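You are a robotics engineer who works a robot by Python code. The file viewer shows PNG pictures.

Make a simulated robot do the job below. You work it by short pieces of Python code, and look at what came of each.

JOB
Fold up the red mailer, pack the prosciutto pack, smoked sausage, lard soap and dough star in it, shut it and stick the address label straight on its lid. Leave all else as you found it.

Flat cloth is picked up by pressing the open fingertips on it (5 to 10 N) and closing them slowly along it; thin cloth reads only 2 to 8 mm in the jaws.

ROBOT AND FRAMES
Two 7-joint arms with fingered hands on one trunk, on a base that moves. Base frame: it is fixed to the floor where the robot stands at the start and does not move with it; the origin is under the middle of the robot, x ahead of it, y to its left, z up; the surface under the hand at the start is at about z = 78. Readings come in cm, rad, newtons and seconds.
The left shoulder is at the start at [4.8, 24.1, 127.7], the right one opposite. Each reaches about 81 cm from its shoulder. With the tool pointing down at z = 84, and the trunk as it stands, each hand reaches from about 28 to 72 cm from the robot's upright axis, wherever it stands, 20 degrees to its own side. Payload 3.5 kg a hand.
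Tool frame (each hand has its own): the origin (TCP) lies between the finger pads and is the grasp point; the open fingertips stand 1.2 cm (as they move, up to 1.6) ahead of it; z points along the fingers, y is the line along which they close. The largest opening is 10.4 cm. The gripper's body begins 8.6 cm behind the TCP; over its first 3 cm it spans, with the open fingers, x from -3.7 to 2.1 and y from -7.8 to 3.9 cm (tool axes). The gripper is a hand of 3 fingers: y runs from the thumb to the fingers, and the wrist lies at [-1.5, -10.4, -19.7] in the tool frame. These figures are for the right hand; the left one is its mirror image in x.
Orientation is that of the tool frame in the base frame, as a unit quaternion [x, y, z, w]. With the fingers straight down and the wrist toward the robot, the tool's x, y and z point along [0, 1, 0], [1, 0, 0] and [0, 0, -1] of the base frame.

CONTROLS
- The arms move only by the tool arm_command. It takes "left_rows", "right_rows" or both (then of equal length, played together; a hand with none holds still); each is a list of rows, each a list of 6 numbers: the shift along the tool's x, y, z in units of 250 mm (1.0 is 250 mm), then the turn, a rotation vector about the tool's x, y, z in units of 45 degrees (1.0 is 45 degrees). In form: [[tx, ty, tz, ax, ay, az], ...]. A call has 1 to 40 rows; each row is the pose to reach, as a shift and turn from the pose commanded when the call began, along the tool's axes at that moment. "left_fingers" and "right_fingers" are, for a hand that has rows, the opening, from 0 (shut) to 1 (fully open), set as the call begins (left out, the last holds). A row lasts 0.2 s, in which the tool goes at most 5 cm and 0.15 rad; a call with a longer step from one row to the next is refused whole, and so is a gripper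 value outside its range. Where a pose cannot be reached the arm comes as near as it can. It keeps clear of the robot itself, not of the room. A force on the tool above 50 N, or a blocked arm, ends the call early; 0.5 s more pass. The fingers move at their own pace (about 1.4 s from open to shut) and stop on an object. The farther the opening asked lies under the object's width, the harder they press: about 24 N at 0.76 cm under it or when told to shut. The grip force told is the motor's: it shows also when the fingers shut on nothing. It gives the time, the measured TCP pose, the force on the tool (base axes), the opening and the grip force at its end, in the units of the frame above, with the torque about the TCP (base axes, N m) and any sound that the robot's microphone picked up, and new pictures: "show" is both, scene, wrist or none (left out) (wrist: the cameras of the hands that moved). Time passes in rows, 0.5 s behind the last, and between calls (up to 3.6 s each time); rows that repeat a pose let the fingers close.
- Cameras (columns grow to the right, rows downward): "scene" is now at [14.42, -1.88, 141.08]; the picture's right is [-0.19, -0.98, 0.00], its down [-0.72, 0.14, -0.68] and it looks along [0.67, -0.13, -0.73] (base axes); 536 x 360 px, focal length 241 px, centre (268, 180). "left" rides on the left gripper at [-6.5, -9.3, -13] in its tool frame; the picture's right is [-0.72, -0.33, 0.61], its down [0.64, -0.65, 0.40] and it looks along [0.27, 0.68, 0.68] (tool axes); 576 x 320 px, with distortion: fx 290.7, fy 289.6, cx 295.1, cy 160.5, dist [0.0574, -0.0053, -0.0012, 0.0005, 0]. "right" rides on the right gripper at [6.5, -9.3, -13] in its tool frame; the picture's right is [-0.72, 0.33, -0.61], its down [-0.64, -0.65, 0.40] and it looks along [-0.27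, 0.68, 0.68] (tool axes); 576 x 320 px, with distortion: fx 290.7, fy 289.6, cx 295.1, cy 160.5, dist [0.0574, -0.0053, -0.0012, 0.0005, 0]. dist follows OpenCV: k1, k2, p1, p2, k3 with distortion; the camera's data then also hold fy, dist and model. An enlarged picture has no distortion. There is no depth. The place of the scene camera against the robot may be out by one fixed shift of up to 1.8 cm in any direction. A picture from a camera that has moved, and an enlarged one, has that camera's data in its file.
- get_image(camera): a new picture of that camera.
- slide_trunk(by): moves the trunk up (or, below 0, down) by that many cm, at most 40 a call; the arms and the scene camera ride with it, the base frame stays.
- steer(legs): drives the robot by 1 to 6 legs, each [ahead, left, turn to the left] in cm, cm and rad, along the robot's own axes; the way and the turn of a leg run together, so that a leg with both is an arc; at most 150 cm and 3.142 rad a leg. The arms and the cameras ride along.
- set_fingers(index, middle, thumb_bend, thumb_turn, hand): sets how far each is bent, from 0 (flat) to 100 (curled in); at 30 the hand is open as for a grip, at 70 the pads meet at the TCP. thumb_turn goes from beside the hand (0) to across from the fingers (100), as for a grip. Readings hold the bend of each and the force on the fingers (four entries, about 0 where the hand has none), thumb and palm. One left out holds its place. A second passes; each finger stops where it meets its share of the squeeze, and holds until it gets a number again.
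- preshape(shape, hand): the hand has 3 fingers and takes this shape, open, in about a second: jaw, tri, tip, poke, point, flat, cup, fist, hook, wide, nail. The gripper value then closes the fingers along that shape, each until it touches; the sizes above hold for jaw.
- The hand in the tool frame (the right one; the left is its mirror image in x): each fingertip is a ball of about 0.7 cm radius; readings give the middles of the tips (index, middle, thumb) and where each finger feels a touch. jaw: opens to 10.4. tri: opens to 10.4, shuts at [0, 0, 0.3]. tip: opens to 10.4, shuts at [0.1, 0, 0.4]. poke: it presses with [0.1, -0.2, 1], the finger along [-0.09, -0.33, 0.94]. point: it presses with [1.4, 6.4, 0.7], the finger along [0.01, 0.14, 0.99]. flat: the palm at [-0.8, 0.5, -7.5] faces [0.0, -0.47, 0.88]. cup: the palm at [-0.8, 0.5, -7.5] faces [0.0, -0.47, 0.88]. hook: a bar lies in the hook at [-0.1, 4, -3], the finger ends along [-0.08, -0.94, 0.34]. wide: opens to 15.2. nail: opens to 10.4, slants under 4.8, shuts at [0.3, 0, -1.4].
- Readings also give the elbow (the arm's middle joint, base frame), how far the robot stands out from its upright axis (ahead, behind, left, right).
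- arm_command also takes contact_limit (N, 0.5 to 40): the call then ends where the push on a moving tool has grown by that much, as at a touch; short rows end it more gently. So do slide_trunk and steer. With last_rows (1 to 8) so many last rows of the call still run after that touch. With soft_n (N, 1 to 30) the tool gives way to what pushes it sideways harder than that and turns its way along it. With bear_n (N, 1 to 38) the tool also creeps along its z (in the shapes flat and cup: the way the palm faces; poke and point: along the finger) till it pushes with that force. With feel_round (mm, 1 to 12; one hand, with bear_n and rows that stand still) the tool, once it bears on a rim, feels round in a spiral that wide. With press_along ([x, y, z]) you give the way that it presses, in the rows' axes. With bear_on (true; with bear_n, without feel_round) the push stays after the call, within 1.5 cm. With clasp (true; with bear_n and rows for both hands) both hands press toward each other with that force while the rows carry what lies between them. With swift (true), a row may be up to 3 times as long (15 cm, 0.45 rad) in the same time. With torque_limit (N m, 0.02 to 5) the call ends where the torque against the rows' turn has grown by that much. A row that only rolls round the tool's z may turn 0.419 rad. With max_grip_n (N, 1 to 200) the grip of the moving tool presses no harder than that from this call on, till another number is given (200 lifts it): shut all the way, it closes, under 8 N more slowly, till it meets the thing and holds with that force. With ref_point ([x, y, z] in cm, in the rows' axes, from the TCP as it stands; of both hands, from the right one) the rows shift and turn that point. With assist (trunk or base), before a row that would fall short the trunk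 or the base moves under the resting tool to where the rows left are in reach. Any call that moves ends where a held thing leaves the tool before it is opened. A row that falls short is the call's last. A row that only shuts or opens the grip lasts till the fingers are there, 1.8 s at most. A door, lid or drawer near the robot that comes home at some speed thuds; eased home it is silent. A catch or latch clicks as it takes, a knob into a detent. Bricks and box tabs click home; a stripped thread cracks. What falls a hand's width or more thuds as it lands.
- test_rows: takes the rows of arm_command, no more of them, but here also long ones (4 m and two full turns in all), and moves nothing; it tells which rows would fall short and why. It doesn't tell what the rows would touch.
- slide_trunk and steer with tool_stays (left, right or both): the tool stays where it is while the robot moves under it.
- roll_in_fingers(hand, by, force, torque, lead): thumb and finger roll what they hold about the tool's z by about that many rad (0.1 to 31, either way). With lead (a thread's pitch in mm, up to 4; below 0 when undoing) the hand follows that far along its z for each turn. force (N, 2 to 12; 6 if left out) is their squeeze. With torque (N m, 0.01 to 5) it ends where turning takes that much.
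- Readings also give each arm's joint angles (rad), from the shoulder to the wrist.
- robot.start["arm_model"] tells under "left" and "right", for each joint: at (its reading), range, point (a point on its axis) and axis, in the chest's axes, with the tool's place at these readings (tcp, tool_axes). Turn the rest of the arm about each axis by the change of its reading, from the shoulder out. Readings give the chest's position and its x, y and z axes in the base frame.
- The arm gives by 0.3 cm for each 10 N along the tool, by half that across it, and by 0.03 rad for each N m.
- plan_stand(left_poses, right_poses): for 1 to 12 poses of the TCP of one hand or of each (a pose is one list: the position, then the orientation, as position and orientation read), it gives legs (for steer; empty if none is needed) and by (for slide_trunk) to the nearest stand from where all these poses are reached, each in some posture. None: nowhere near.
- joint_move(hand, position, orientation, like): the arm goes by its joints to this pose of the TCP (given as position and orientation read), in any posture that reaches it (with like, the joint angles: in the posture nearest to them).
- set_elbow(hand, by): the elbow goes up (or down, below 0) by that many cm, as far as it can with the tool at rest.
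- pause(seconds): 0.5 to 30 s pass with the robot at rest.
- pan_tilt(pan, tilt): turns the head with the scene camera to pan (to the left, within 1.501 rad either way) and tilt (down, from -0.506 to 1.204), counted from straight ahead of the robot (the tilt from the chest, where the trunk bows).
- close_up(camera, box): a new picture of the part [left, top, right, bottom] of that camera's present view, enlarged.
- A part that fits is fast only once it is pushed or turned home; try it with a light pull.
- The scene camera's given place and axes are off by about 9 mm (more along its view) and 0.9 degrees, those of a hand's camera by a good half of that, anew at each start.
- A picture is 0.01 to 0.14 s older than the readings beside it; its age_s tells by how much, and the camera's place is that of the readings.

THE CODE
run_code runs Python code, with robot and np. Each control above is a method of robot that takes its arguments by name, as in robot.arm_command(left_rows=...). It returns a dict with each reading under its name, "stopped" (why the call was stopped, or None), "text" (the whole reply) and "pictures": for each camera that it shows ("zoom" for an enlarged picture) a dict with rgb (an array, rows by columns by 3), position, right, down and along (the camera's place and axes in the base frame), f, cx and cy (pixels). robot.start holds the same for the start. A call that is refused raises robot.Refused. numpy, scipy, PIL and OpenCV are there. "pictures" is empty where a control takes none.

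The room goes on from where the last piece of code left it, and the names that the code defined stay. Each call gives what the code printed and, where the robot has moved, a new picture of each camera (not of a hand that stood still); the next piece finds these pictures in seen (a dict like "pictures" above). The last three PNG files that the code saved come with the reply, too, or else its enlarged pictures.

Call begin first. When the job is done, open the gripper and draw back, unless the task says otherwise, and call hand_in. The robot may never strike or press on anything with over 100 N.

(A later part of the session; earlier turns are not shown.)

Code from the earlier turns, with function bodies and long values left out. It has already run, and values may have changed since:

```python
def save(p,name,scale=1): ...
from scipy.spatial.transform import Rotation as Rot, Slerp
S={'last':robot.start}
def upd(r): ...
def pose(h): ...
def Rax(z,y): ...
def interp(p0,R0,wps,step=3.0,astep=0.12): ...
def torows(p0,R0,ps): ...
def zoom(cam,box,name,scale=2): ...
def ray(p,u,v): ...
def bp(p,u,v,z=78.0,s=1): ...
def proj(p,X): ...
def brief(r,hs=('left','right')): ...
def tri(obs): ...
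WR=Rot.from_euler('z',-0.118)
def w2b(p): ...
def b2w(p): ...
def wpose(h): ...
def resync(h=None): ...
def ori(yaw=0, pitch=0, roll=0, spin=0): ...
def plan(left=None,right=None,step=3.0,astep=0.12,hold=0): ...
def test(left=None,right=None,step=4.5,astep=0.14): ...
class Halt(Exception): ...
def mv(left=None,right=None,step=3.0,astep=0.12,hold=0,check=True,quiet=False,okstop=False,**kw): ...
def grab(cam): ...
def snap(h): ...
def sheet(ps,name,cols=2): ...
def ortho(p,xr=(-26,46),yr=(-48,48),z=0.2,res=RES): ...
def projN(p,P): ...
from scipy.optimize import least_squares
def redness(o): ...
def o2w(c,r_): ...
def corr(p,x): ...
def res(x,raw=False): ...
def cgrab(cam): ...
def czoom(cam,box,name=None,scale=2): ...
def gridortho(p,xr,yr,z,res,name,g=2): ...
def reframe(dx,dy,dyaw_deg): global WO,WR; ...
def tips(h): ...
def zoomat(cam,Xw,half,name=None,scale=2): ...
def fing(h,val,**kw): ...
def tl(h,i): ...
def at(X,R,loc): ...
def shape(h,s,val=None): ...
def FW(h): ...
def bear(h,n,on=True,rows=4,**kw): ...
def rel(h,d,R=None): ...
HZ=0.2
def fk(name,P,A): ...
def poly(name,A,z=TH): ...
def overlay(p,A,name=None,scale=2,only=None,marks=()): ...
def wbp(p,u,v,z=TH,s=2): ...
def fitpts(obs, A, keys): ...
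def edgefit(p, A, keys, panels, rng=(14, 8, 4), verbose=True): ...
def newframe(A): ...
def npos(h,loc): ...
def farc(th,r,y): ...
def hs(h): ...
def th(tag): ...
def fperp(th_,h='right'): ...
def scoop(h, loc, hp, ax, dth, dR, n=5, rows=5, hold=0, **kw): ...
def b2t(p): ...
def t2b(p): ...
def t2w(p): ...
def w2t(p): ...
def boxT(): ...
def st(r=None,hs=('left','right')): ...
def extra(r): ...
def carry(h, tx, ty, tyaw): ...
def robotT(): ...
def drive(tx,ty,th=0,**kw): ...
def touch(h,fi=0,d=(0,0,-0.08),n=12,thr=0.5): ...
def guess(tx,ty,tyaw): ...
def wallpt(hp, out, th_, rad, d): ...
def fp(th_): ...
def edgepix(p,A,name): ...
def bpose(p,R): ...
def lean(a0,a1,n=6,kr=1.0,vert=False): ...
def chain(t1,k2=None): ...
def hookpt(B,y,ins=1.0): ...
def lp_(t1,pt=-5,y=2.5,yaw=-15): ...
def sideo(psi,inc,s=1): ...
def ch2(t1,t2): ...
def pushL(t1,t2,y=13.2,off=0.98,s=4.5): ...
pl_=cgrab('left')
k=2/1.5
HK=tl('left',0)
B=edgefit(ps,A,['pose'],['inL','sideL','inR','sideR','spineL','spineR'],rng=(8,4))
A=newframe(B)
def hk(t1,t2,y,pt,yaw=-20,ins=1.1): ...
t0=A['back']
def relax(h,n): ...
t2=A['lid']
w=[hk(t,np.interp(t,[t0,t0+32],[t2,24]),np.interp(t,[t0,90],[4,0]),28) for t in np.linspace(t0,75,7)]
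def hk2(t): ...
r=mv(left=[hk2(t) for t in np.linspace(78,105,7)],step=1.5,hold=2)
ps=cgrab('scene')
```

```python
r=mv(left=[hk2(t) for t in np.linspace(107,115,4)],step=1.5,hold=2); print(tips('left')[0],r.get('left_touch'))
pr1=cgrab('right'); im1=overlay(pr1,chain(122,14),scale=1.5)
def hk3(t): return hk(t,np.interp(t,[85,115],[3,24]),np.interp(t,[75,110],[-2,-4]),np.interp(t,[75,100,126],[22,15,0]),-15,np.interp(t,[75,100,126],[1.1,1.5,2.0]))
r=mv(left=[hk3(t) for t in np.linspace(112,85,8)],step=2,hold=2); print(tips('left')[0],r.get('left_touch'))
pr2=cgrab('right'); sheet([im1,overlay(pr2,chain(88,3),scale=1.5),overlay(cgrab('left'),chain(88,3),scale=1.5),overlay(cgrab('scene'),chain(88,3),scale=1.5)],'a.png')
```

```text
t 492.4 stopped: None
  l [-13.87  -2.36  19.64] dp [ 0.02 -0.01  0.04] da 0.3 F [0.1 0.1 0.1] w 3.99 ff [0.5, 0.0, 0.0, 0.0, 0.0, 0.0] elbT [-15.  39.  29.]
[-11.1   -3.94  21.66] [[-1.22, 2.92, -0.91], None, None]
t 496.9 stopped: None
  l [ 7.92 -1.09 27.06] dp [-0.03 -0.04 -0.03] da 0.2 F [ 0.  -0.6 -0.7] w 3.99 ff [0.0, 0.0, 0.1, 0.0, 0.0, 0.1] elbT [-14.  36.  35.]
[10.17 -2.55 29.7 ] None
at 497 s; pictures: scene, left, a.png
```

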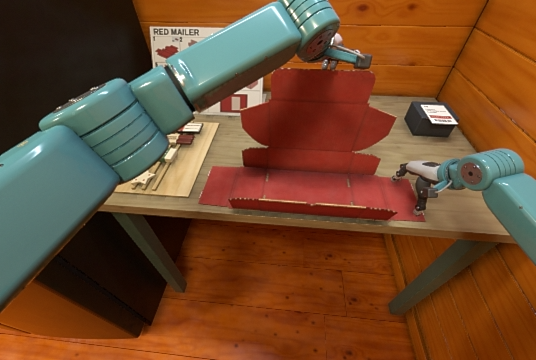

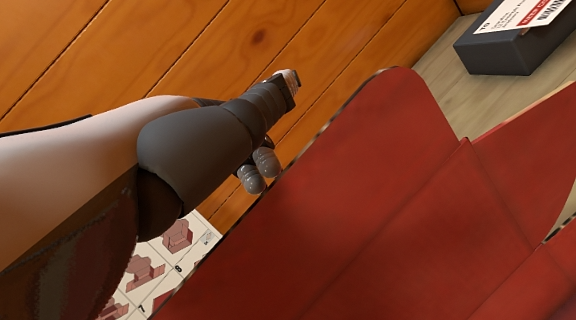

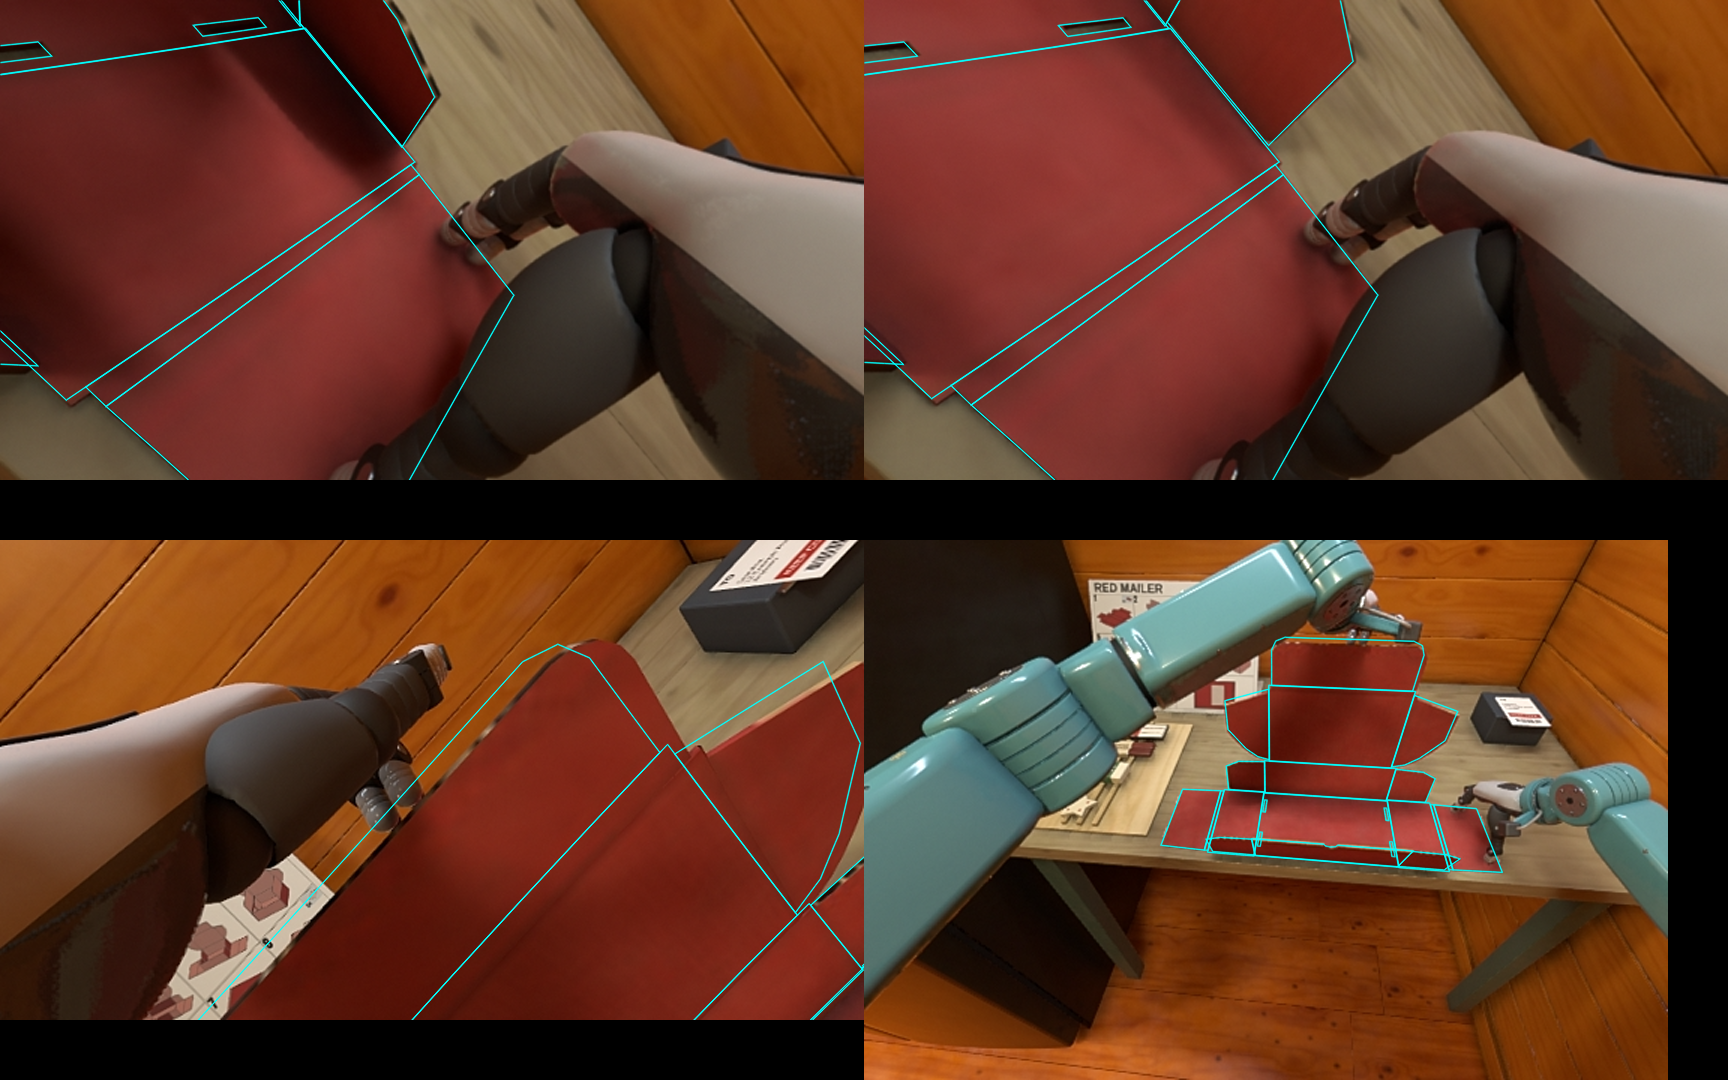

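```python
A.update(back=88,lid=5,tuck=0); resync('left')
mv(left=[rel('left',[0.5,0,5]),([-2,8,33],ori(-15,20)),([-8,10,22],ori(-15,15))])
shape('left','wide'); r=upd(robot.pause(seconds=1)); hs('left')
shape('left','nail',0.4); r=upd(robot.set_fingers(index=95,hand='left')); r=upd(robot.pause(seconds=0.8)); hs('left'); BL=tl('left',2)
drive(-45,15,0,tool_stays='both')
ps=czoom('scene',[160,100,460,260]); B=edgefit(ps,A,['pose'],['inL','sideL','inR','sideR','spineL','spineR'],rng=(8,4)); A=newframe(B); print(boxT())
def fpl(th_): return at(wallpt([-7.9,-5,HZ],[-1,0,0],th_,7.0,0.98),ori(-15,np.interp(th_,[0,50,110,140],[28,28,10,0])),BL)
p,R=fpl(58)
mv(left=[(p+[0,0,6],R),(p,R)],step=2.5)
r=mv(left=[fpl(t) for t in (70,80,90,100,110,118,126)],step=1,hold=6); print(tips('left')[2])
im1=overlay(cgrab('left'),{**A,'front':125},scale=1.5)
r=mv(left=[fpl(t) for t in (118,110,100,90,80,74)],step=1,quiet=True)
ps=czoom('scene',[160,100,460,260]); B=edgefit(ps,A,['pose'],['inL','sideL','inR','sideR','spineL','spineR'],rng=(8,4)); A=newframe(B); A['front']=90
sheet([im1,overlay(cgrab('left'),A,scale=1.5),overlay(ps,A,scale=1.6)],'a.png')
```

```text
t 502.3 stopped: None
  l [-7.98  9.99 21.99] dp [ 0.02 -0.01 -0.01] da 0.1 F [-0.5 -0.2 -0.2] w 3.99 ff [0.0, 0.1, 0.1, 0.1, 0.0, 0.0] elbT [-17.  53.  34.]
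wide [14.0, 16.0, 0.0, 100.0] [[-0.61, 8.31, -1.55], [1.04, 8.27, -1.31], [-0.03, -8.25, -1.52]] 15.16 [0.0, 0.1, 0.0, 0.0, 0.0, 0.0]
fingers [89.0, 93.0, 42.0, 100.0] [[-0.36, -0.59, -3.9], [0.89, -0.34, -4.68], [-0.1, -3.0, -1.53]] 1.84 [0.0, 0.0, 0.1, 0.0, 0.0, 0.0]
t 513.1 stopped: None
  l [-7.86 10.12 21.88] dp [0. 0. 0.] da 0.0 F [0.7 0.1 0.2] w 2.29 ff [0.0, 0.0, 0.0, 0.0, 0.1, 0.0] elbT [-9. 53. 34.]
  r [  0.32 -25.92   1.26] dp [0. 0. 0.] da 0.0 F [-5.1 -2.1 26.8] w 9.26 ff [0.0, 15.5, 0.0, 0.0, 10.9, 0.0] elbT [-26. -31.  18.]
robot (array([-44.47,  15.04]), np.float64(0.07422754586033105))
{'pose': [0.06, 0.01, -0.04]} n 97 med 0.48
(array([9.89, 9.84]), -0.56)
t 517.6 stopped: None
  l [-9.34 -5.77  5.82] dp [-0.18  0.01  0.29] da 0.2 F [-0.6 -0.2  0.1] w 2.29 ff [0.1, 0.0, 0.0, 0.1, 0.1, 0.0] elbT [-9. 37. 24.]
t 522.0 stopped: None
  l [-1.6  -5.75  5.39] dp [-0.06 -0.05  0.23] da 0.2 F [-2.7 -0.4  1.8] w 2.4 ff [0.1, 0.0, 0.1, 0.1, 3.1, 0.0] elbT [-8. 36. 27.]
[-4.63 -5.05  6.68]
{'pose': [0.59, -0.15, -1.1]} n 53 med 0.19
at 526 s; pictures: scene, left, a.png
```

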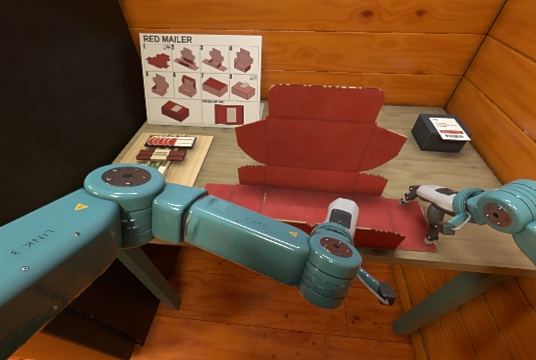

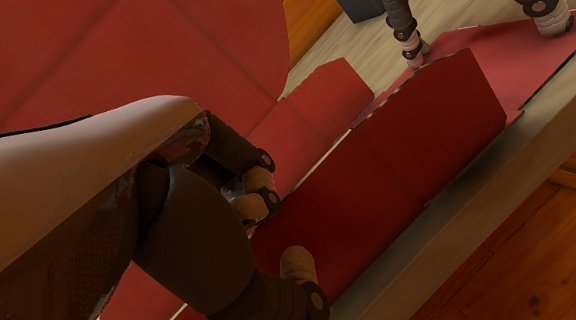

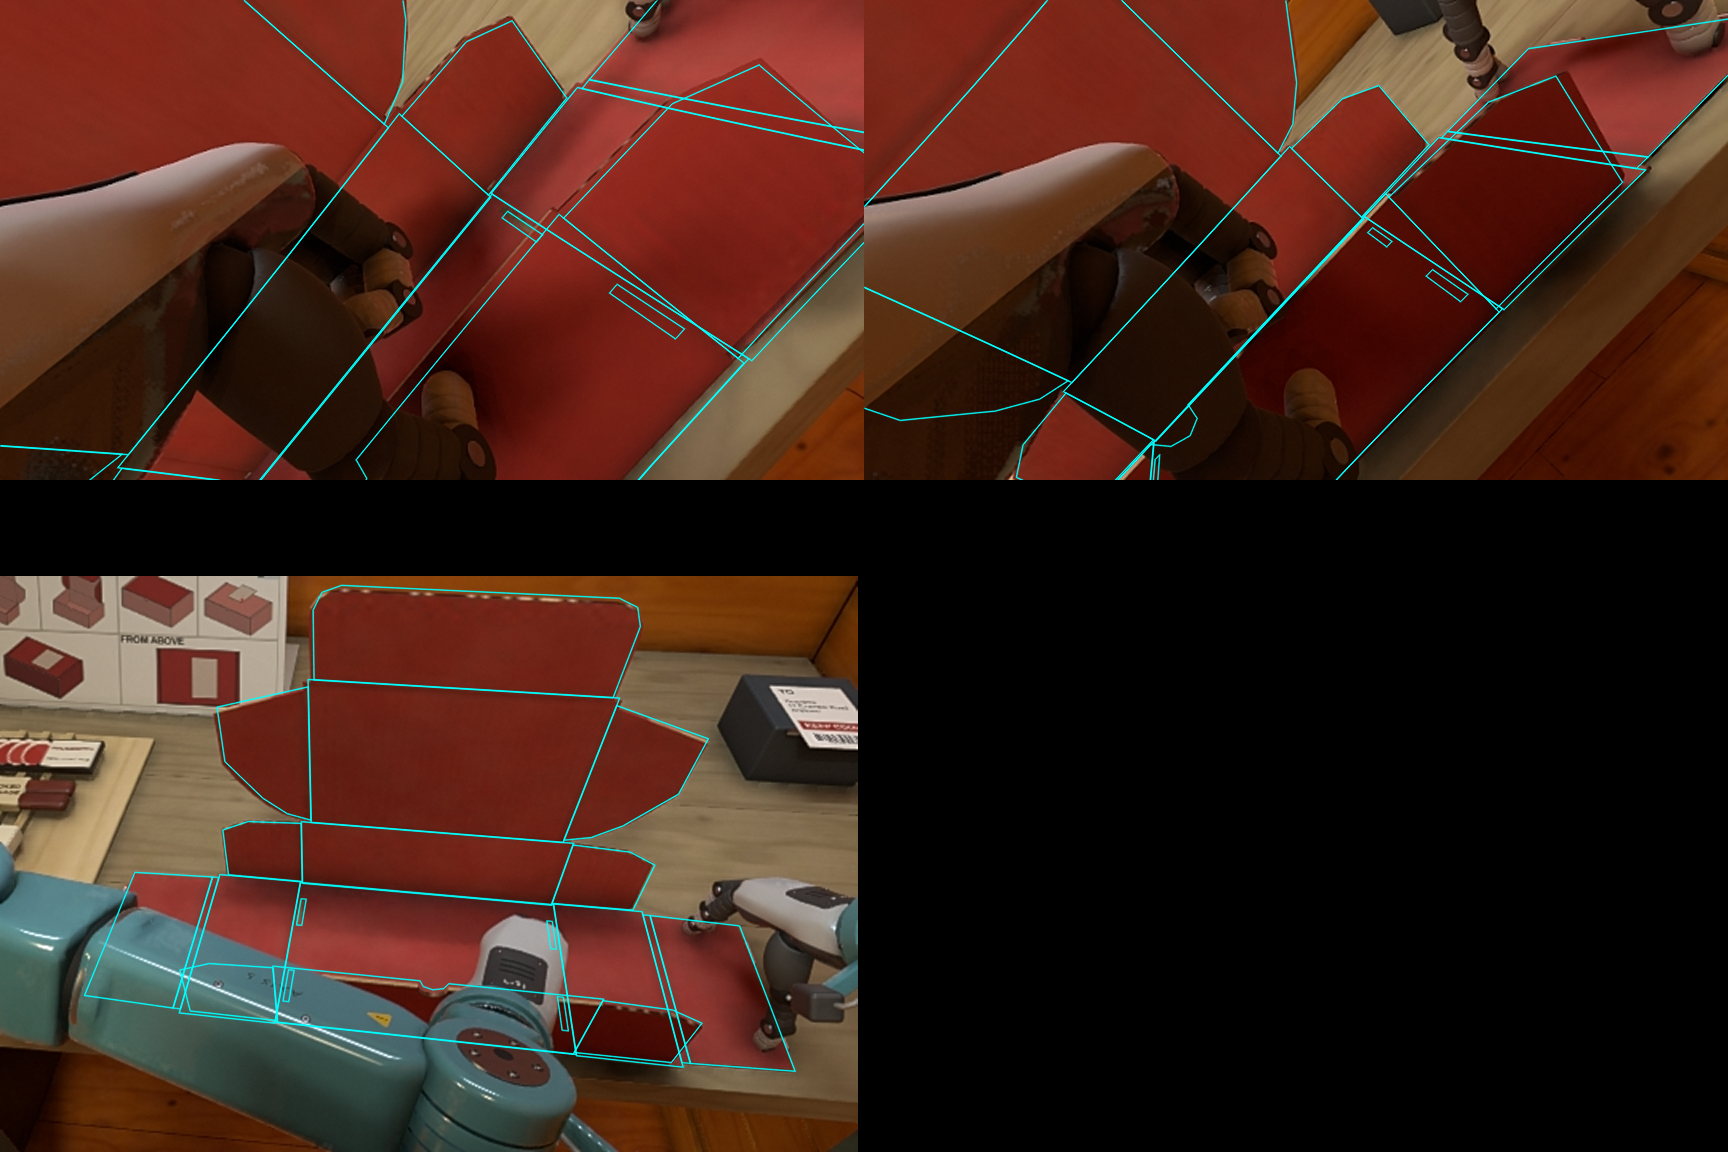

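```python
A['front']=89.5; resync('left')
mv(left=[rel('left',[-1.5,0,7]),([-8,10,15],ori(-45,25)),([-8,22,14],ori(-70,35))])
shape('left','tip',0.0); r=upd(robot.pause(seconds=1)); hs('left')
drive(-39,15,0,tool_stays='both')
BK=np.array([0,0,0.4])
def earpt(fb,s,phi,rad=5.9,z=5.3,extra_=0.0):
    f=np.radians(phi); e=np.array([-fb*np.sin(f),s*np.cos(f),0]); n=np.array([fb*np.cos(f),s*np.sin(f),0])
    return np.array([fb*7.9,s*12.05,z])+rad*e+(0.98+0.7*abs(n[1])+extra_)*n
RE=ori(-82,40)
print(test(left=[at(earpt(-1,1,-12,z=12),RE,BK),at(earpt(-1,1,-12),RE,BK)]+[at(earpt(-1,1,p_),RE,BK) for p_ in (30,60,90,122)]+[at([0,22,6],RE,BK),at([10.5,22,6],ori(-88,40),BK),at(earpt(1,1,-10),ori(-88,40),BK)]))
ps=czoom('scene',[130,100,460,280]); B=edgefit(ps,A,['pose'],['inL','sideL','inR','sideR','spineL','spineR'],rng=(8,4)); A=newframe(B); print(boxT())
mv(left=[at(earpt(-1,1,-12,z=12),RE,BK),at(earpt(-1,1,-12),RE,BK)],step=2.5); resync('left')
r=mv(left=[at(earpt(-1,1,p_),RE,BK) for p_ in np.linspace(-12,60,7)],step=1,hold=1); print(r.get('left_touch'))
im0=overlay(cgrab('scene'),{**A,'earFL':60},scale=1.5)
r=mv(left=[at(earpt(-1,1,p_),RE,BK) for p_ in np.linspace(70,122,6)],step=1,hold=3); print(r.get('left_touch'))
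im1=overlay(cgrab('left'),{**A,'earFL':122},scale=1.5)
r=mv(left=[at(earpt(-1,1,p_),RE,BK) for p_ in np.linspace(112,68,5)],step=1.2,quiet=True)
A['earFL']=88; sheet([im0,im1,overlay(cgrab('left'),A,scale=1.5),overlay(czoom('scene',[160,130,340,250]),A,scale=1.5)],'a.png')
```

```text
t 531.1 stopped: None
  l [-7.82 22.04 14.01] dp [0.18 0.04 0.01] da 0.3 F [0.2 0.  0.4] w 2.35 ff [0.0, 0.1, 0.1, 0.1, 0.1, 0.0] elbT [-21.  65.  39.]
tip [70.0, 100.0, 71.0, 100.0] [[-0.18, 0.14, 0.32], [0.94, -0.32, -5.82], [0.08, -0.58, 0.19]] 0.0 [0.1, 0.1, 0.0, 0.0, 0.0, 0.0]
t 540.3 stopped: None
  l [-7.96 22.01 14.01] dp [0. 0. 0.] da 0.0 F [-0.6 -0.4 -0.7] w 0.0 ff [0.0, 0.1, 0.1, 0.0, 0.0, 0.1] elbT [-20.  67.  38.]
  r [  0.22 -25.86   1.25] dp [0. 0. 0.] da 0.0 F [-0.4 -1.8 26.2] w 9.23 ff [0.0, 14.5, 0.1, 0.0, 11.5, 0.1] elbT [-25. -33.  19.]
robot (array([-39.15,  14.83]), np.float64(0.016931766347248675))
left hand would fall short: row 14 (row 14: the arm is stretched; short by 0.8 cm and 0.0 rad; another posture of the arm reaches the last pose; with assist the robot looks for a place from which the rows are in reach)
{'pose': [-0.04, -0.06, 0.18]} n 93 med 0.45
(array([10.43,  9.63]), -1.49)
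t 543.8 stopped: None
  l [-10.38  17.91   5.59] dp [-0.12  0.07 -0.02] da 0.3 F [0.3 0.6 0.4] w 0.0 ff [0.0, 0.1, 0.1, 0.0, 0.1, 0.0] elbT [-15.  65.  31.]
t 548.2 stopped: None
  l [-3.57 16.61  5.7 ] dp [ 0.05 -0.01  0.09] da 0.2 F [-0.8  1.2  0.6] w 0.0 ff [0.1, 0.1, 0.0, 0.0, 0.0, 0.0] elbT [-10.  61.  31.]
None
t 552.1 stopped: None
  l [-2.02 10.39  5.57] dp [ 0.07 -0.13 -0.04] da 0.2 F [ 1.  -0.5  0.5] w 0.0 ff [0.0, 0.1, 0.0, 0.0, 0.0, 0.0] elbT [-7. 58. 30.]
None
at 554 s; pictures: scene, left, a.png
```

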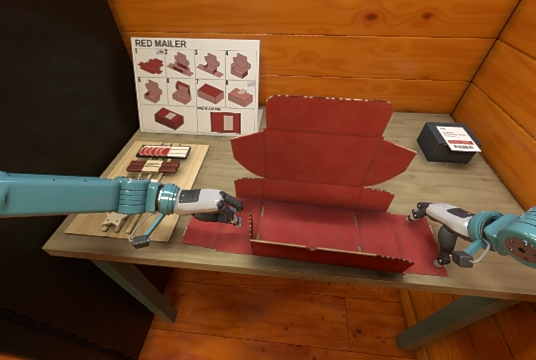

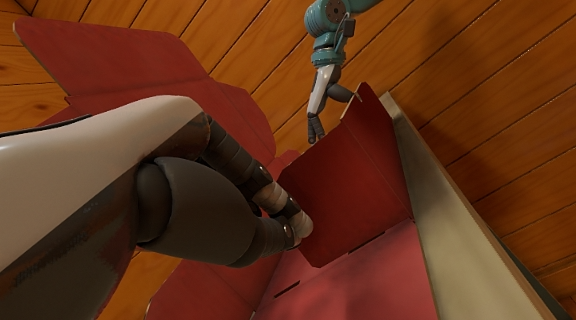

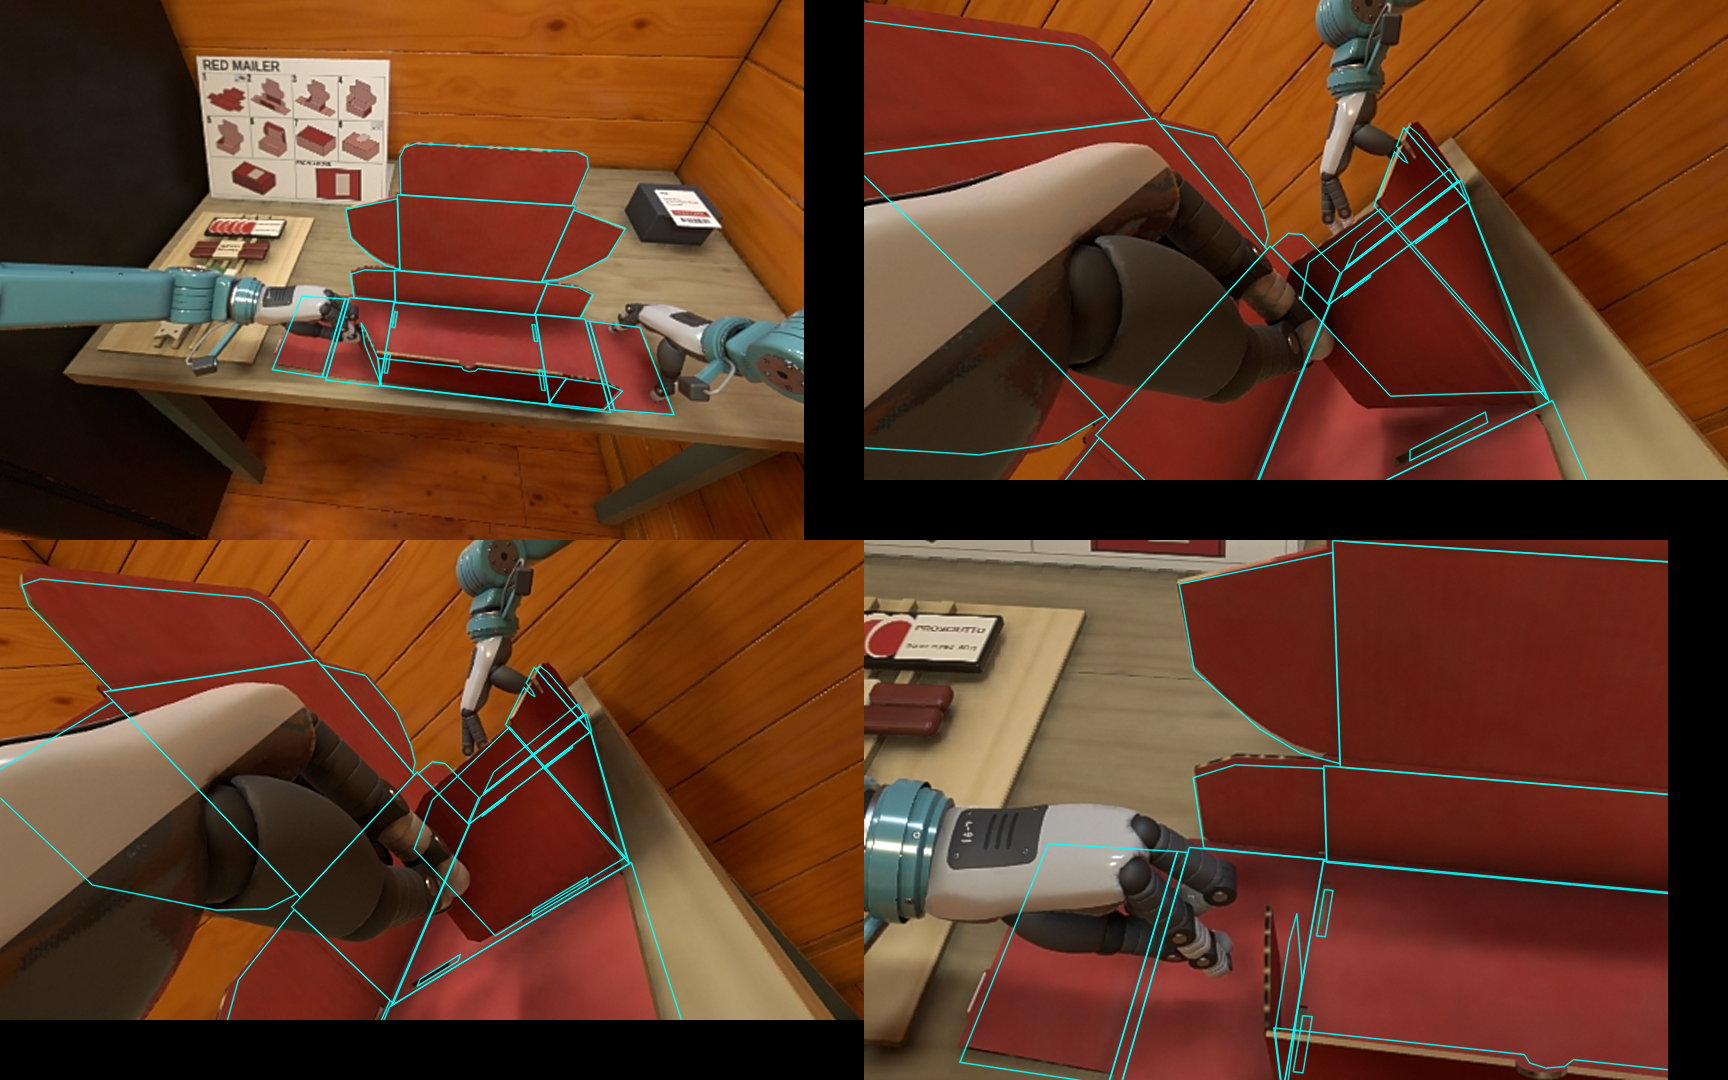

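```python
r=upd(robot.set_elbow(hand='left',by=-9)); resync('left'); st(r,('left',))
r=mv(left=[at(earpt(-1,1,p_),RE,BK) for p_ in (80,95,108,120,132)],step=1,hold=3); print(r.get('left_touch'))
r=mv(left=[at(earpt(-1,1,p_),RE,BK) for p_ in np.linspace(120,70,5)],step=1.2,quiet=True)
im0=overlay(czoom('scene',[160,130,340,250]),A,scale=1.5)
drive(-35,15,0,tool_stays='both')
RB=ori(-80,40)
mv(left=[at([0,22.5,6],RE,BK),at([10.5,22.5,5.5],RB,BK)],step=2.5); resync('left')
mv(left=[at(earpt(1,1,-14,6.1),RB,BK)],step=1.2)
r=mv(left=[at(earpt(1,1,p_),RB,BK) for p_ in np.linspace(-5,60,7)],step=1,hold=1); print(r.get('left_touch'))
im1=overlay(czoom('scene',[160,130,340,250]),{**A,'earBL':60},scale=1.5)
sheet([im0,im1],'a.png')
```

```text
t 558.0 stopped: None
  l [-3.03 16.14  5.45] dp [0. 0. 0.] da 0.0 F [0.2 0.  0.4] w 0.0 ff [0.0, 0.0, 0.0, 0.0, 0.1, 0.0] elbT [-15.  61.  22.]
t 560.8 stopped: None
  l [-2.45  9.38  5.82] dp [ 0.1  -0.09  0.21] da 0.3 F [ 0.4 -0.   0.9] w 0.0 ff [0.0, 0.1, 0.1, 0.0, 0.1, 0.0] elbT [-12.  58.  21.]
None
t 565.2 stopped: None
  l [-2.87 15.69  5.62] dp [0. 0. 0.] da 0.0 F [ 0.2 -0.6  0.2] w 0.0 ff [0.0, 0.1, 0.0, 0.1, 0.0, 0.1] elbT [-13.  64.  23.]
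  r [  0.19 -25.8    1.25] dp [0. 0. 0.] da 0.0 F [ 1.9 -0.5 25.2] w 9.14 ff [0.1, 14.0, 0.0, 0.0, 10.7, 0.0] elbT [-24. -35.  20.]
robot (array([-34.86,  14.96]), np.float64(0.07422754586033105))
t 567.7 stopped: None
  l [10.48 22.69  5.89] dp [ 0.02 -0.06  0.08] da 0.3 F [ 0.1  0.3 -0.3] w 0.0 ff [0.0, 0.0, 0.0, 0.0, 0.0, 0.0] elbT [-6. 57. 22.]
t 569.1 stopped: None
  l [10.32 17.76  5.6 ] dp [-0.13 -0.19 -0.01] da 0.2 F [ 0.7 -0.5  0.7] w 0.0 ff [0.0, 0.0, 0.1, 0.0, 0.0, 0.1] elbT [-6. 56. 22.]
t 572.5 stopped: None
  l [ 3.41 16.7   5.54] dp [-0.13  0.08 -0.07] da 0.2 F [1.2 1.1 0.6] w 0.0 ff [0.0, 0.0, 0.0, 0.1, 0.1, 0.1] elbT [-10.  61.  22.]
None
at 573 s; pictures: scene, left, a.png
```

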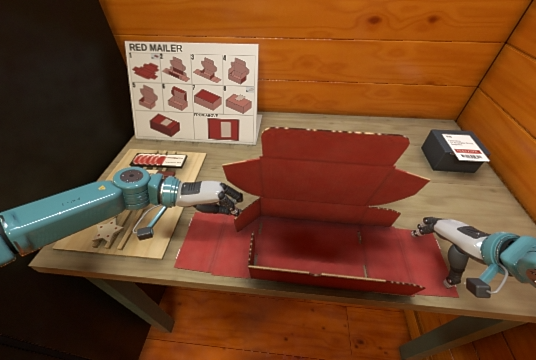

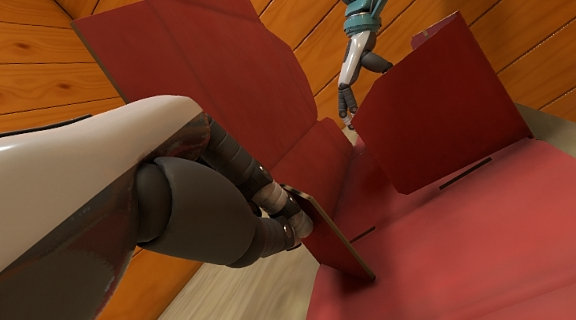

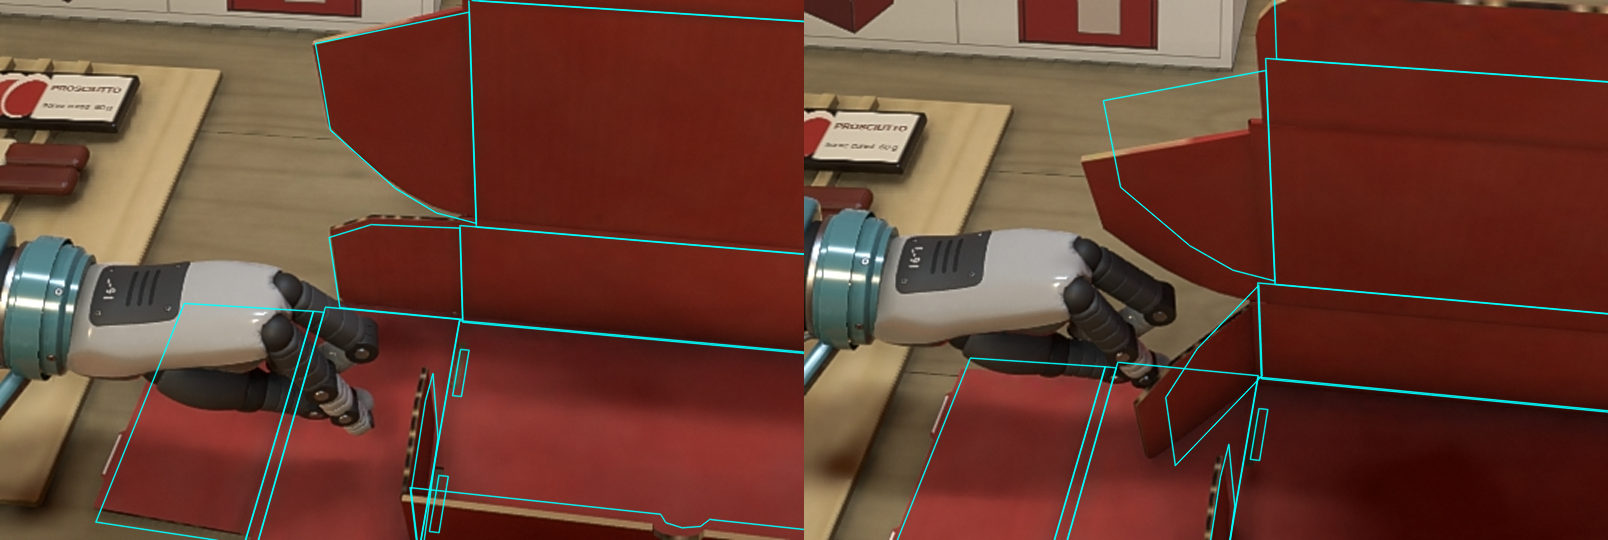

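```python
r=mv(left=[at(earpt(1,1,p_),RB,BK) for p_ in np.linspace(70,134,7)],step=1,hold=3); print(r.get('left_touch'))
im0=overlay(czoom('scene',[160,150,340,290]),{**A,'earBL':128},scale=1.5)
r=mv(left=[at(earpt(1,1,p_),RB,BK) for p_ in np.linspace(122,70,5)]+[at([2,22,8],RB,BK)],step=1.2,quiet=True)
A.update(earBL=88,earFL=86)
im1=overlay(czoom('scene',[160,150,340,290]),A,scale=1.5)
sheet([im0,im1,overlay(cgrab('left'),A,scale=1.5)],'a.png')
```

```text
t 578.2 stopped: None
  l [2.49 9.31 5.61] dp [-0.09  0.04  0.  ] da 0.2 F [-0.3  1.4 -0.5] w 0.0 ff [0.0, 0.1, 0.1, 0.1, 0.0, 0.0] elbT [-8. 58. 21.]
None
at 582 s; pictures: scene, left, a.png
```

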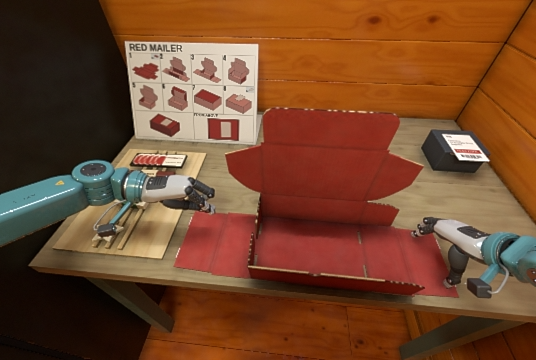

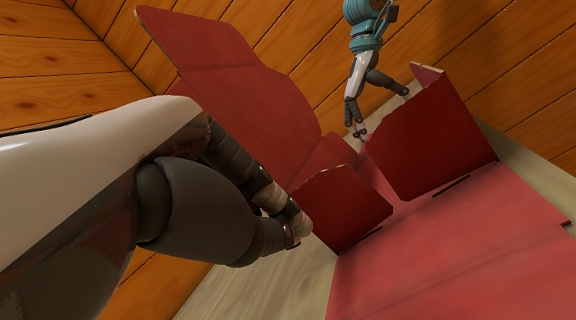

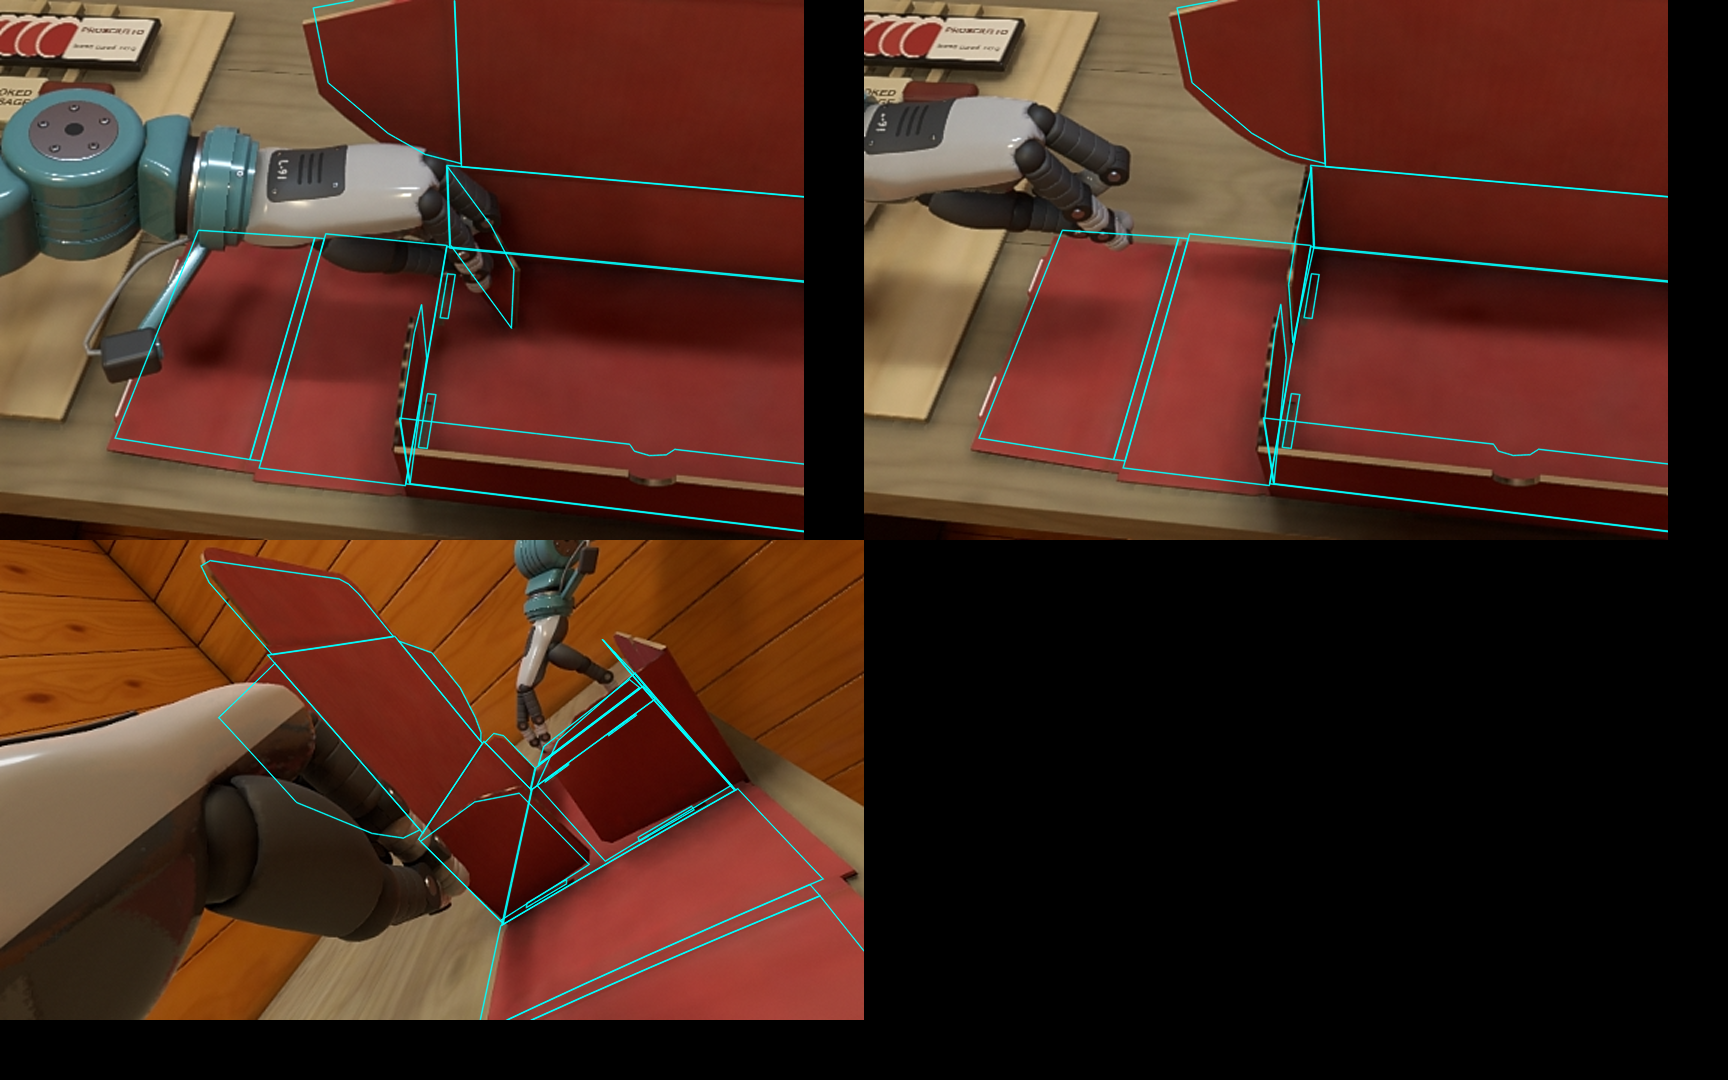

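```python
resync('left')
mv(left=[([0,26,12],ori(-45,15)),([0,26,9],ori(-12,0))])
shape('left','jaw',1.0); hs('left')
r=upd(robot.set_elbow(hand='left',by=-5)); resync('left')
ps=czoom('scene',[150,120,480,320]); B=edgefit(ps,A,['pose'],['inL','sideL','inR','sideR','spineL','spineR'],rng=(8,4)); A=newframe(B); print(boxT()); A['front']=85
mv(left=[([0,25.5,2.2],ori(-12,0))],step=2); r=bear('left',22,rows=8); r=relax('left',22)
resync('right'); mv(right=[rel('right',[0,0,9])])
drive(-36,18,12,tool_stays='both')
shape('right','tip',0.0); r=upd(robot.pause(seconds=1)); hs('right')
RE=ori(70,38)
resync('right')
print(test(right=[([-10,-19,13],ori(40,25)),at(earpt(-1,-1,-14,z=12),RE,BK),at(earpt(-1,-1,-14),RE,BK)]+[at(earpt(-1,-1,p_),RE,BK) for p_ in (30,60,90,132)]+[at([0,-22.5,6],RE,BK),at([10.5,-22.5,6],ori(76,40),BK),at(earpt(1,-1,-14),ori(76,40),BK)]))
```

```text
left hand would fall short: row 11 (row 11: joint 5, 7 at its end (1 is at the shoulder); short by 0.4 cm and 0.087 rad; another posture of the arm reaches the last pose; with assist the robot looks for a place from which the rows are in reach)
Traceback (most recent call last):
  File "code82", line 3, in <module>
    mv(left=[([0,26,12],ori(-45,15)),([0,26,9],ori(-12,0))])
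    ~~^^^^^^^^^^^^^^^^^^^^^^^^^^^^^^^^^^^^^^^^^^^^^^^^^^^^^^
  File "code12", line 49, in mv
    if not t.startswith('every row is in reach'): print(t); raise Halt('not in reach')
                                                            ^^^^^^^^^^^^^^^^^^^^^^^^^^
Halt: not in reach
at 584 s; pictures: scene
```

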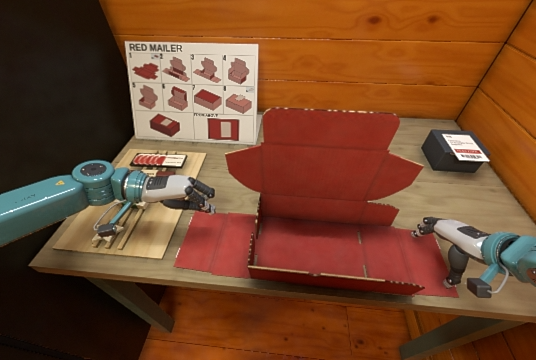

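```python
AM=robot.start['arm_model']
def chest():
    L=S['last']; return np.array(L['chest position']),np.array(L['chest axes']).T
def FK(h,q):
    m=AM[h]; R=np.eye(3); t=np.zeros(3); pts=[]
    for i in range(7):
        a=np.array(m['axis'][i]); a=a/np.linalg.norm(a); p=np.array(m['point'][i]); pts.append(R@p+t)
        Ri=Rot.from_rotvec(a*(q[i]-m['at'][i])).as_matrix(); t=t+R@(p-Ri@p); R=R@Ri
    c,C=chest(); P=c+C@(R@np.array(m['tcp'])+t); M=C@R@np.array(m['tool_axes']).T
    return b2w(P),WR.inv()*Rot.from_matrix(M),b2w(c+np.array(pts)@C.T)
def IK(h,p,R,q0,wq=0.02):
    rg=np.array(AM[h]['range']); q0=np.clip(q0,rg[:,0]+1e-3,rg[:,1]-1e-3)
    def f(q):
        P,Q,_=FK(h,q); return np.r_[P-p,20*(Q*R.inv()).as_rotvec(),wq*(q-q0)]
    s=least_squares(f,q0,bounds=(rg[:,0],rg[:,1])); return s.x,np.linalg.norm(s.fun[:6])
def Q(h): return np.array(S['last'][h+'_joint angles'])
for h in ('left','right'): print(Q(h),FK(h,Q(h))[0],wpose(h)[0],FK(h,Q(h))[2][3],b2w(S['last'][h+'_elbow']))
q=Q('left')
for p,R in [([0,26,12],ori(-70,35)),([0,26,12],ori(-60,25)),([0,26,12],ori(-45,15)),([0,26,9],ori(-25,0))]:
    q,e=IK('left',np.array(p),R,q); print(q,round(e,2),w2t(FK('left',q)[2][3]))
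```

```text
[ 1.    1.03 -1.16  1.61 -0.47  0.86  1.45] [ 1.87 22.12  8.15] [ 1.86 22.14  8.24] [-24.83  53.63  24.19] [-24.71  53.52  24.47]
[ 0.17  1.08 -0.29  2.18  0.68 -1.03  0.53] [  0.19 -25.86   1.19] [  0.2  -25.73   1.28] [-33.29 -45.54  20.7 ] [-33.21 -45.33  20.61]
[ 1.03  1.29 -1.17  1.89 -0.51  0.64  1.62] 0.0 [-17.76  67.57  29.1 ]
[ 1.21  1.35 -1.31  2.07 -1.05  0.44  2.26] 0.0 [-18.2   68.11  31.23]
[ 0.4   0.82 -0.15  2.24 -2.    1.2   3.  ] 0.0 [-19.35  61.    15.67]
[ 0.46  0.19 -0.02  2.26 -2.67  1.88  3.  ] 0.0 [-15.85  45.07   7.82]
at 584 s; pictures: none, as the robot has not moved
```

```python
def jpath(h,q1,n=8):
    q0=Q(h)
    for s in np.linspace(0,1,n+1):
        P,R,pts=FK(h,q0+(q1-q0)*s); cam=P+R.apply([6.5 if h=='right' else -6.5,-9.3,-13])
        print('tcp',P.round(0),'cam',cam.round(0),'wr',pts[5].round(0),'elbT',w2t(pts[3]).round(0))
def jmove(h,p,R,q):
    r=upd(robot.joint_move(hand=h,position=[float(v) for v in w2b(p)],orientation=[float(v) for v in (WR*R).as_quat()],like=[float(v) for v in q])); resync(h); st(r,(h,)); print(Q(h)); return r
tp,tR=np.array([-1,27,12.]),ori(-15,0)
q1,e=IK('left',tp,tR,np.array([0.3,0.5,-0.4,2.2,0.2,-1.5,0.4])); print(q1,e); jpath('left',q1)
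```

```text
[ 0.56  0.54 -0.22  2.36  0.62 -1.82  0.37] 1.8596535487512892e-05
tcp [ 2. 22.  8.] cam [-7. 36. 12.] wr [-0. 43. 17.] elbT [-13.  64.  24.]
tcp [ 8. 19. 14.] cam [-5. 30. 14.] wr [-0. 39. 18.] elbT [-12.  63.  23.]
tcp [13. 18. 18.] cam [-3. 26. 17.] wr [-1. 36. 20.] elbT [-12.  62.  21.]
tcp [16. 19. 21.] cam [-1. 23. 19.] wr [-2. 33. 22.] elbT [-12.  61.  20.]
tcp [17. 21. 21.] cam [-1. 22. 22.] wr [-3. 32. 25.] elbT [-12.  59.  18.]
tcp [15. 23. 19.] cam [-2. 21. 23.] wr [-5. 31. 27.] elbT [-12.  58.  16.]
tcp [12. 25. 17.] cam [-4. 21. 24.] wr [-6. 30. 29.] elbT [-13.  57.  15.]
tcp [ 6. 26. 14.] cam [-7. 22. 24.] wr [-8. 31. 30.] elbT [-14.  56.  14.]
tcp [-1. 27. 12.] cam [-12.  23.  25.] wr [-11.  31.  32.] elbT [-14.  54.  12.]
at 584 s; pictures: none, as the robot has not moved
```

```python
resync('left'); mv(left=[([-3,24,13],None),([-8,26,13],ori(-72,32))])
tp,tR=np.array([-3,29,10.]),ori(-15,0)
q1,e=IK('left',tp,tR,np.array([0.3,0.5,-0.4,2.2,0.2,-1.5,0.4])); print(Q('left'),q1,e); jpath('left',q1)
```

```text
t 587.9 stopped: None
  l [-8.08 26.   13.01] dp [-0.08  0.    0.01] da 0.7 F [ 0.5 -0.  -1.5] w 0.0 ff [0.0, 0.0, 0.0, 0.0, 0.1, 0.1] elbT [-23.  69.  33.]
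[ 0.92  1.53 -1.15  2.19 -0.48  0.54  1.58] [ 0.41  0.62 -0.15  2.41  0.65 -1.73  0.35] 1.8726742663120454e-05
tcp [-8. 26. 13.] cam [-19.  38.  19.] wr [-13.  45.  24.] elbT [-23.  69.  33.]
tcp [-2. 23. 17.] cam [-15.  33.  20.] wr [-12.  41.  25.] elbT [-21.  69.  31.]
tcp [ 3. 22. 20.] cam [-12.  29.  21.] wr [-11.  38.  25.] elbT [-19.  68.  28.]
tcp [ 7. 23. 22.] cam [-10.  26.  22.] wr [-11.  36.  26.] elbT [-18.  67.  25.]
tcp [ 9. 24. 22.] cam [-9. 25. 23.] wr [-11.  34.  27.] elbT [-17.  65.  22.]
tcp [ 9. 26. 20.] cam [-8. 24. 23.] wr [-11.  33.  28.] elbT [-17.  63.  20.]
tcp [ 7. 28. 16.] cam [-9. 24. 23.] wr [-11.  33.  29.] elbT [-17.  61.  17.]
tcp [ 3. 29. 13.] cam [-11.  24.  23.] wr [-12.  33.  29.] elbT [-18.  59.  14.]
tcp [-3. 29. 10.] cam [-14.  25.  23.] wr [-13.  33.  30.] elbT [-18.  56.  12.]
at 588 s; pictures: scene, left
```

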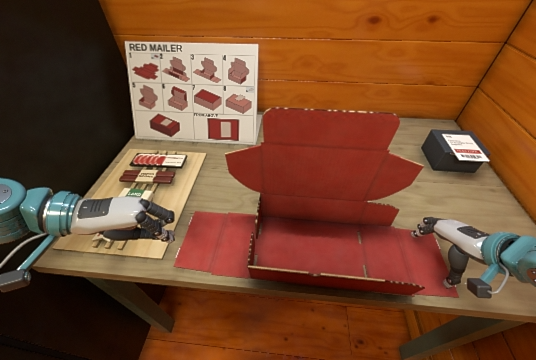

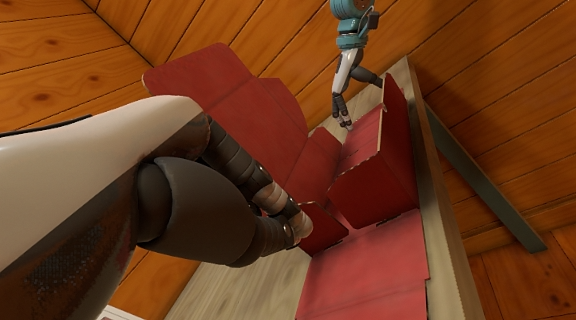

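```python
r=upd(robot.set_elbow(hand='left',by=-13)); resync('left'); st(r,('left',))
q1,e=IK('left',tp,tR,np.array([0.3,0.5,-0.4,2.2,0.2,-1.5,0.4])); print(Q('left'),q1,e); jpath('left',q1,6)
```

```text
t 592.1 stopped: None
  l [-7.97 25.9  12.93] dp [0. 0. 0.] da 0.0 F [-0.7 -0.2 -0.6] w 0.0 ff [0.0, 0.0, 0.0, 0.1, 0.0, 0.0] elbT [-26.  65.  20.]
[-0.    1.04  0.07  2.19 -1.13  0.94  2.12] [ 0.41  0.62 -0.15  2.41  0.65 -1.72  0.35] 1.8410904411264157e-05
tcp [-8. 26. 13.] cam [-19.  38.  19.] wr [-13.  45.  24.] elbT [-27.  66.  20.]
tcp [-1. 24. 23.] cam [-15.  33.  21.] wr [-13.  43.  25.] elbT [-26.  64.  19.]
tcp [ 5. 28. 30.] cam [-11.  31.  24.] wr [-13.  41.  25.] elbT [-25.  63.  17.]
tcp [ 9. 33. 29.] cam [-8. 30. 26.] wr [-12.  39.  26.] elbT [-24.  62.  15.]
tcp [ 9. 35. 23.] cam [-6. 29. 25.] wr [-12.  37.  27.] elbT [-22.  60.  14.]
tcp [ 5. 32. 15.] cam [-8. 27. 24.] wr [-12.  35.  28.] elbT [-20.  58.  13.]
tcp [-3. 29. 10.] cam [-14.  25.  23.] wr [-13.  33.  30.] elbT [-19.  56.  12.]
at 592 s; pictures: scene
```

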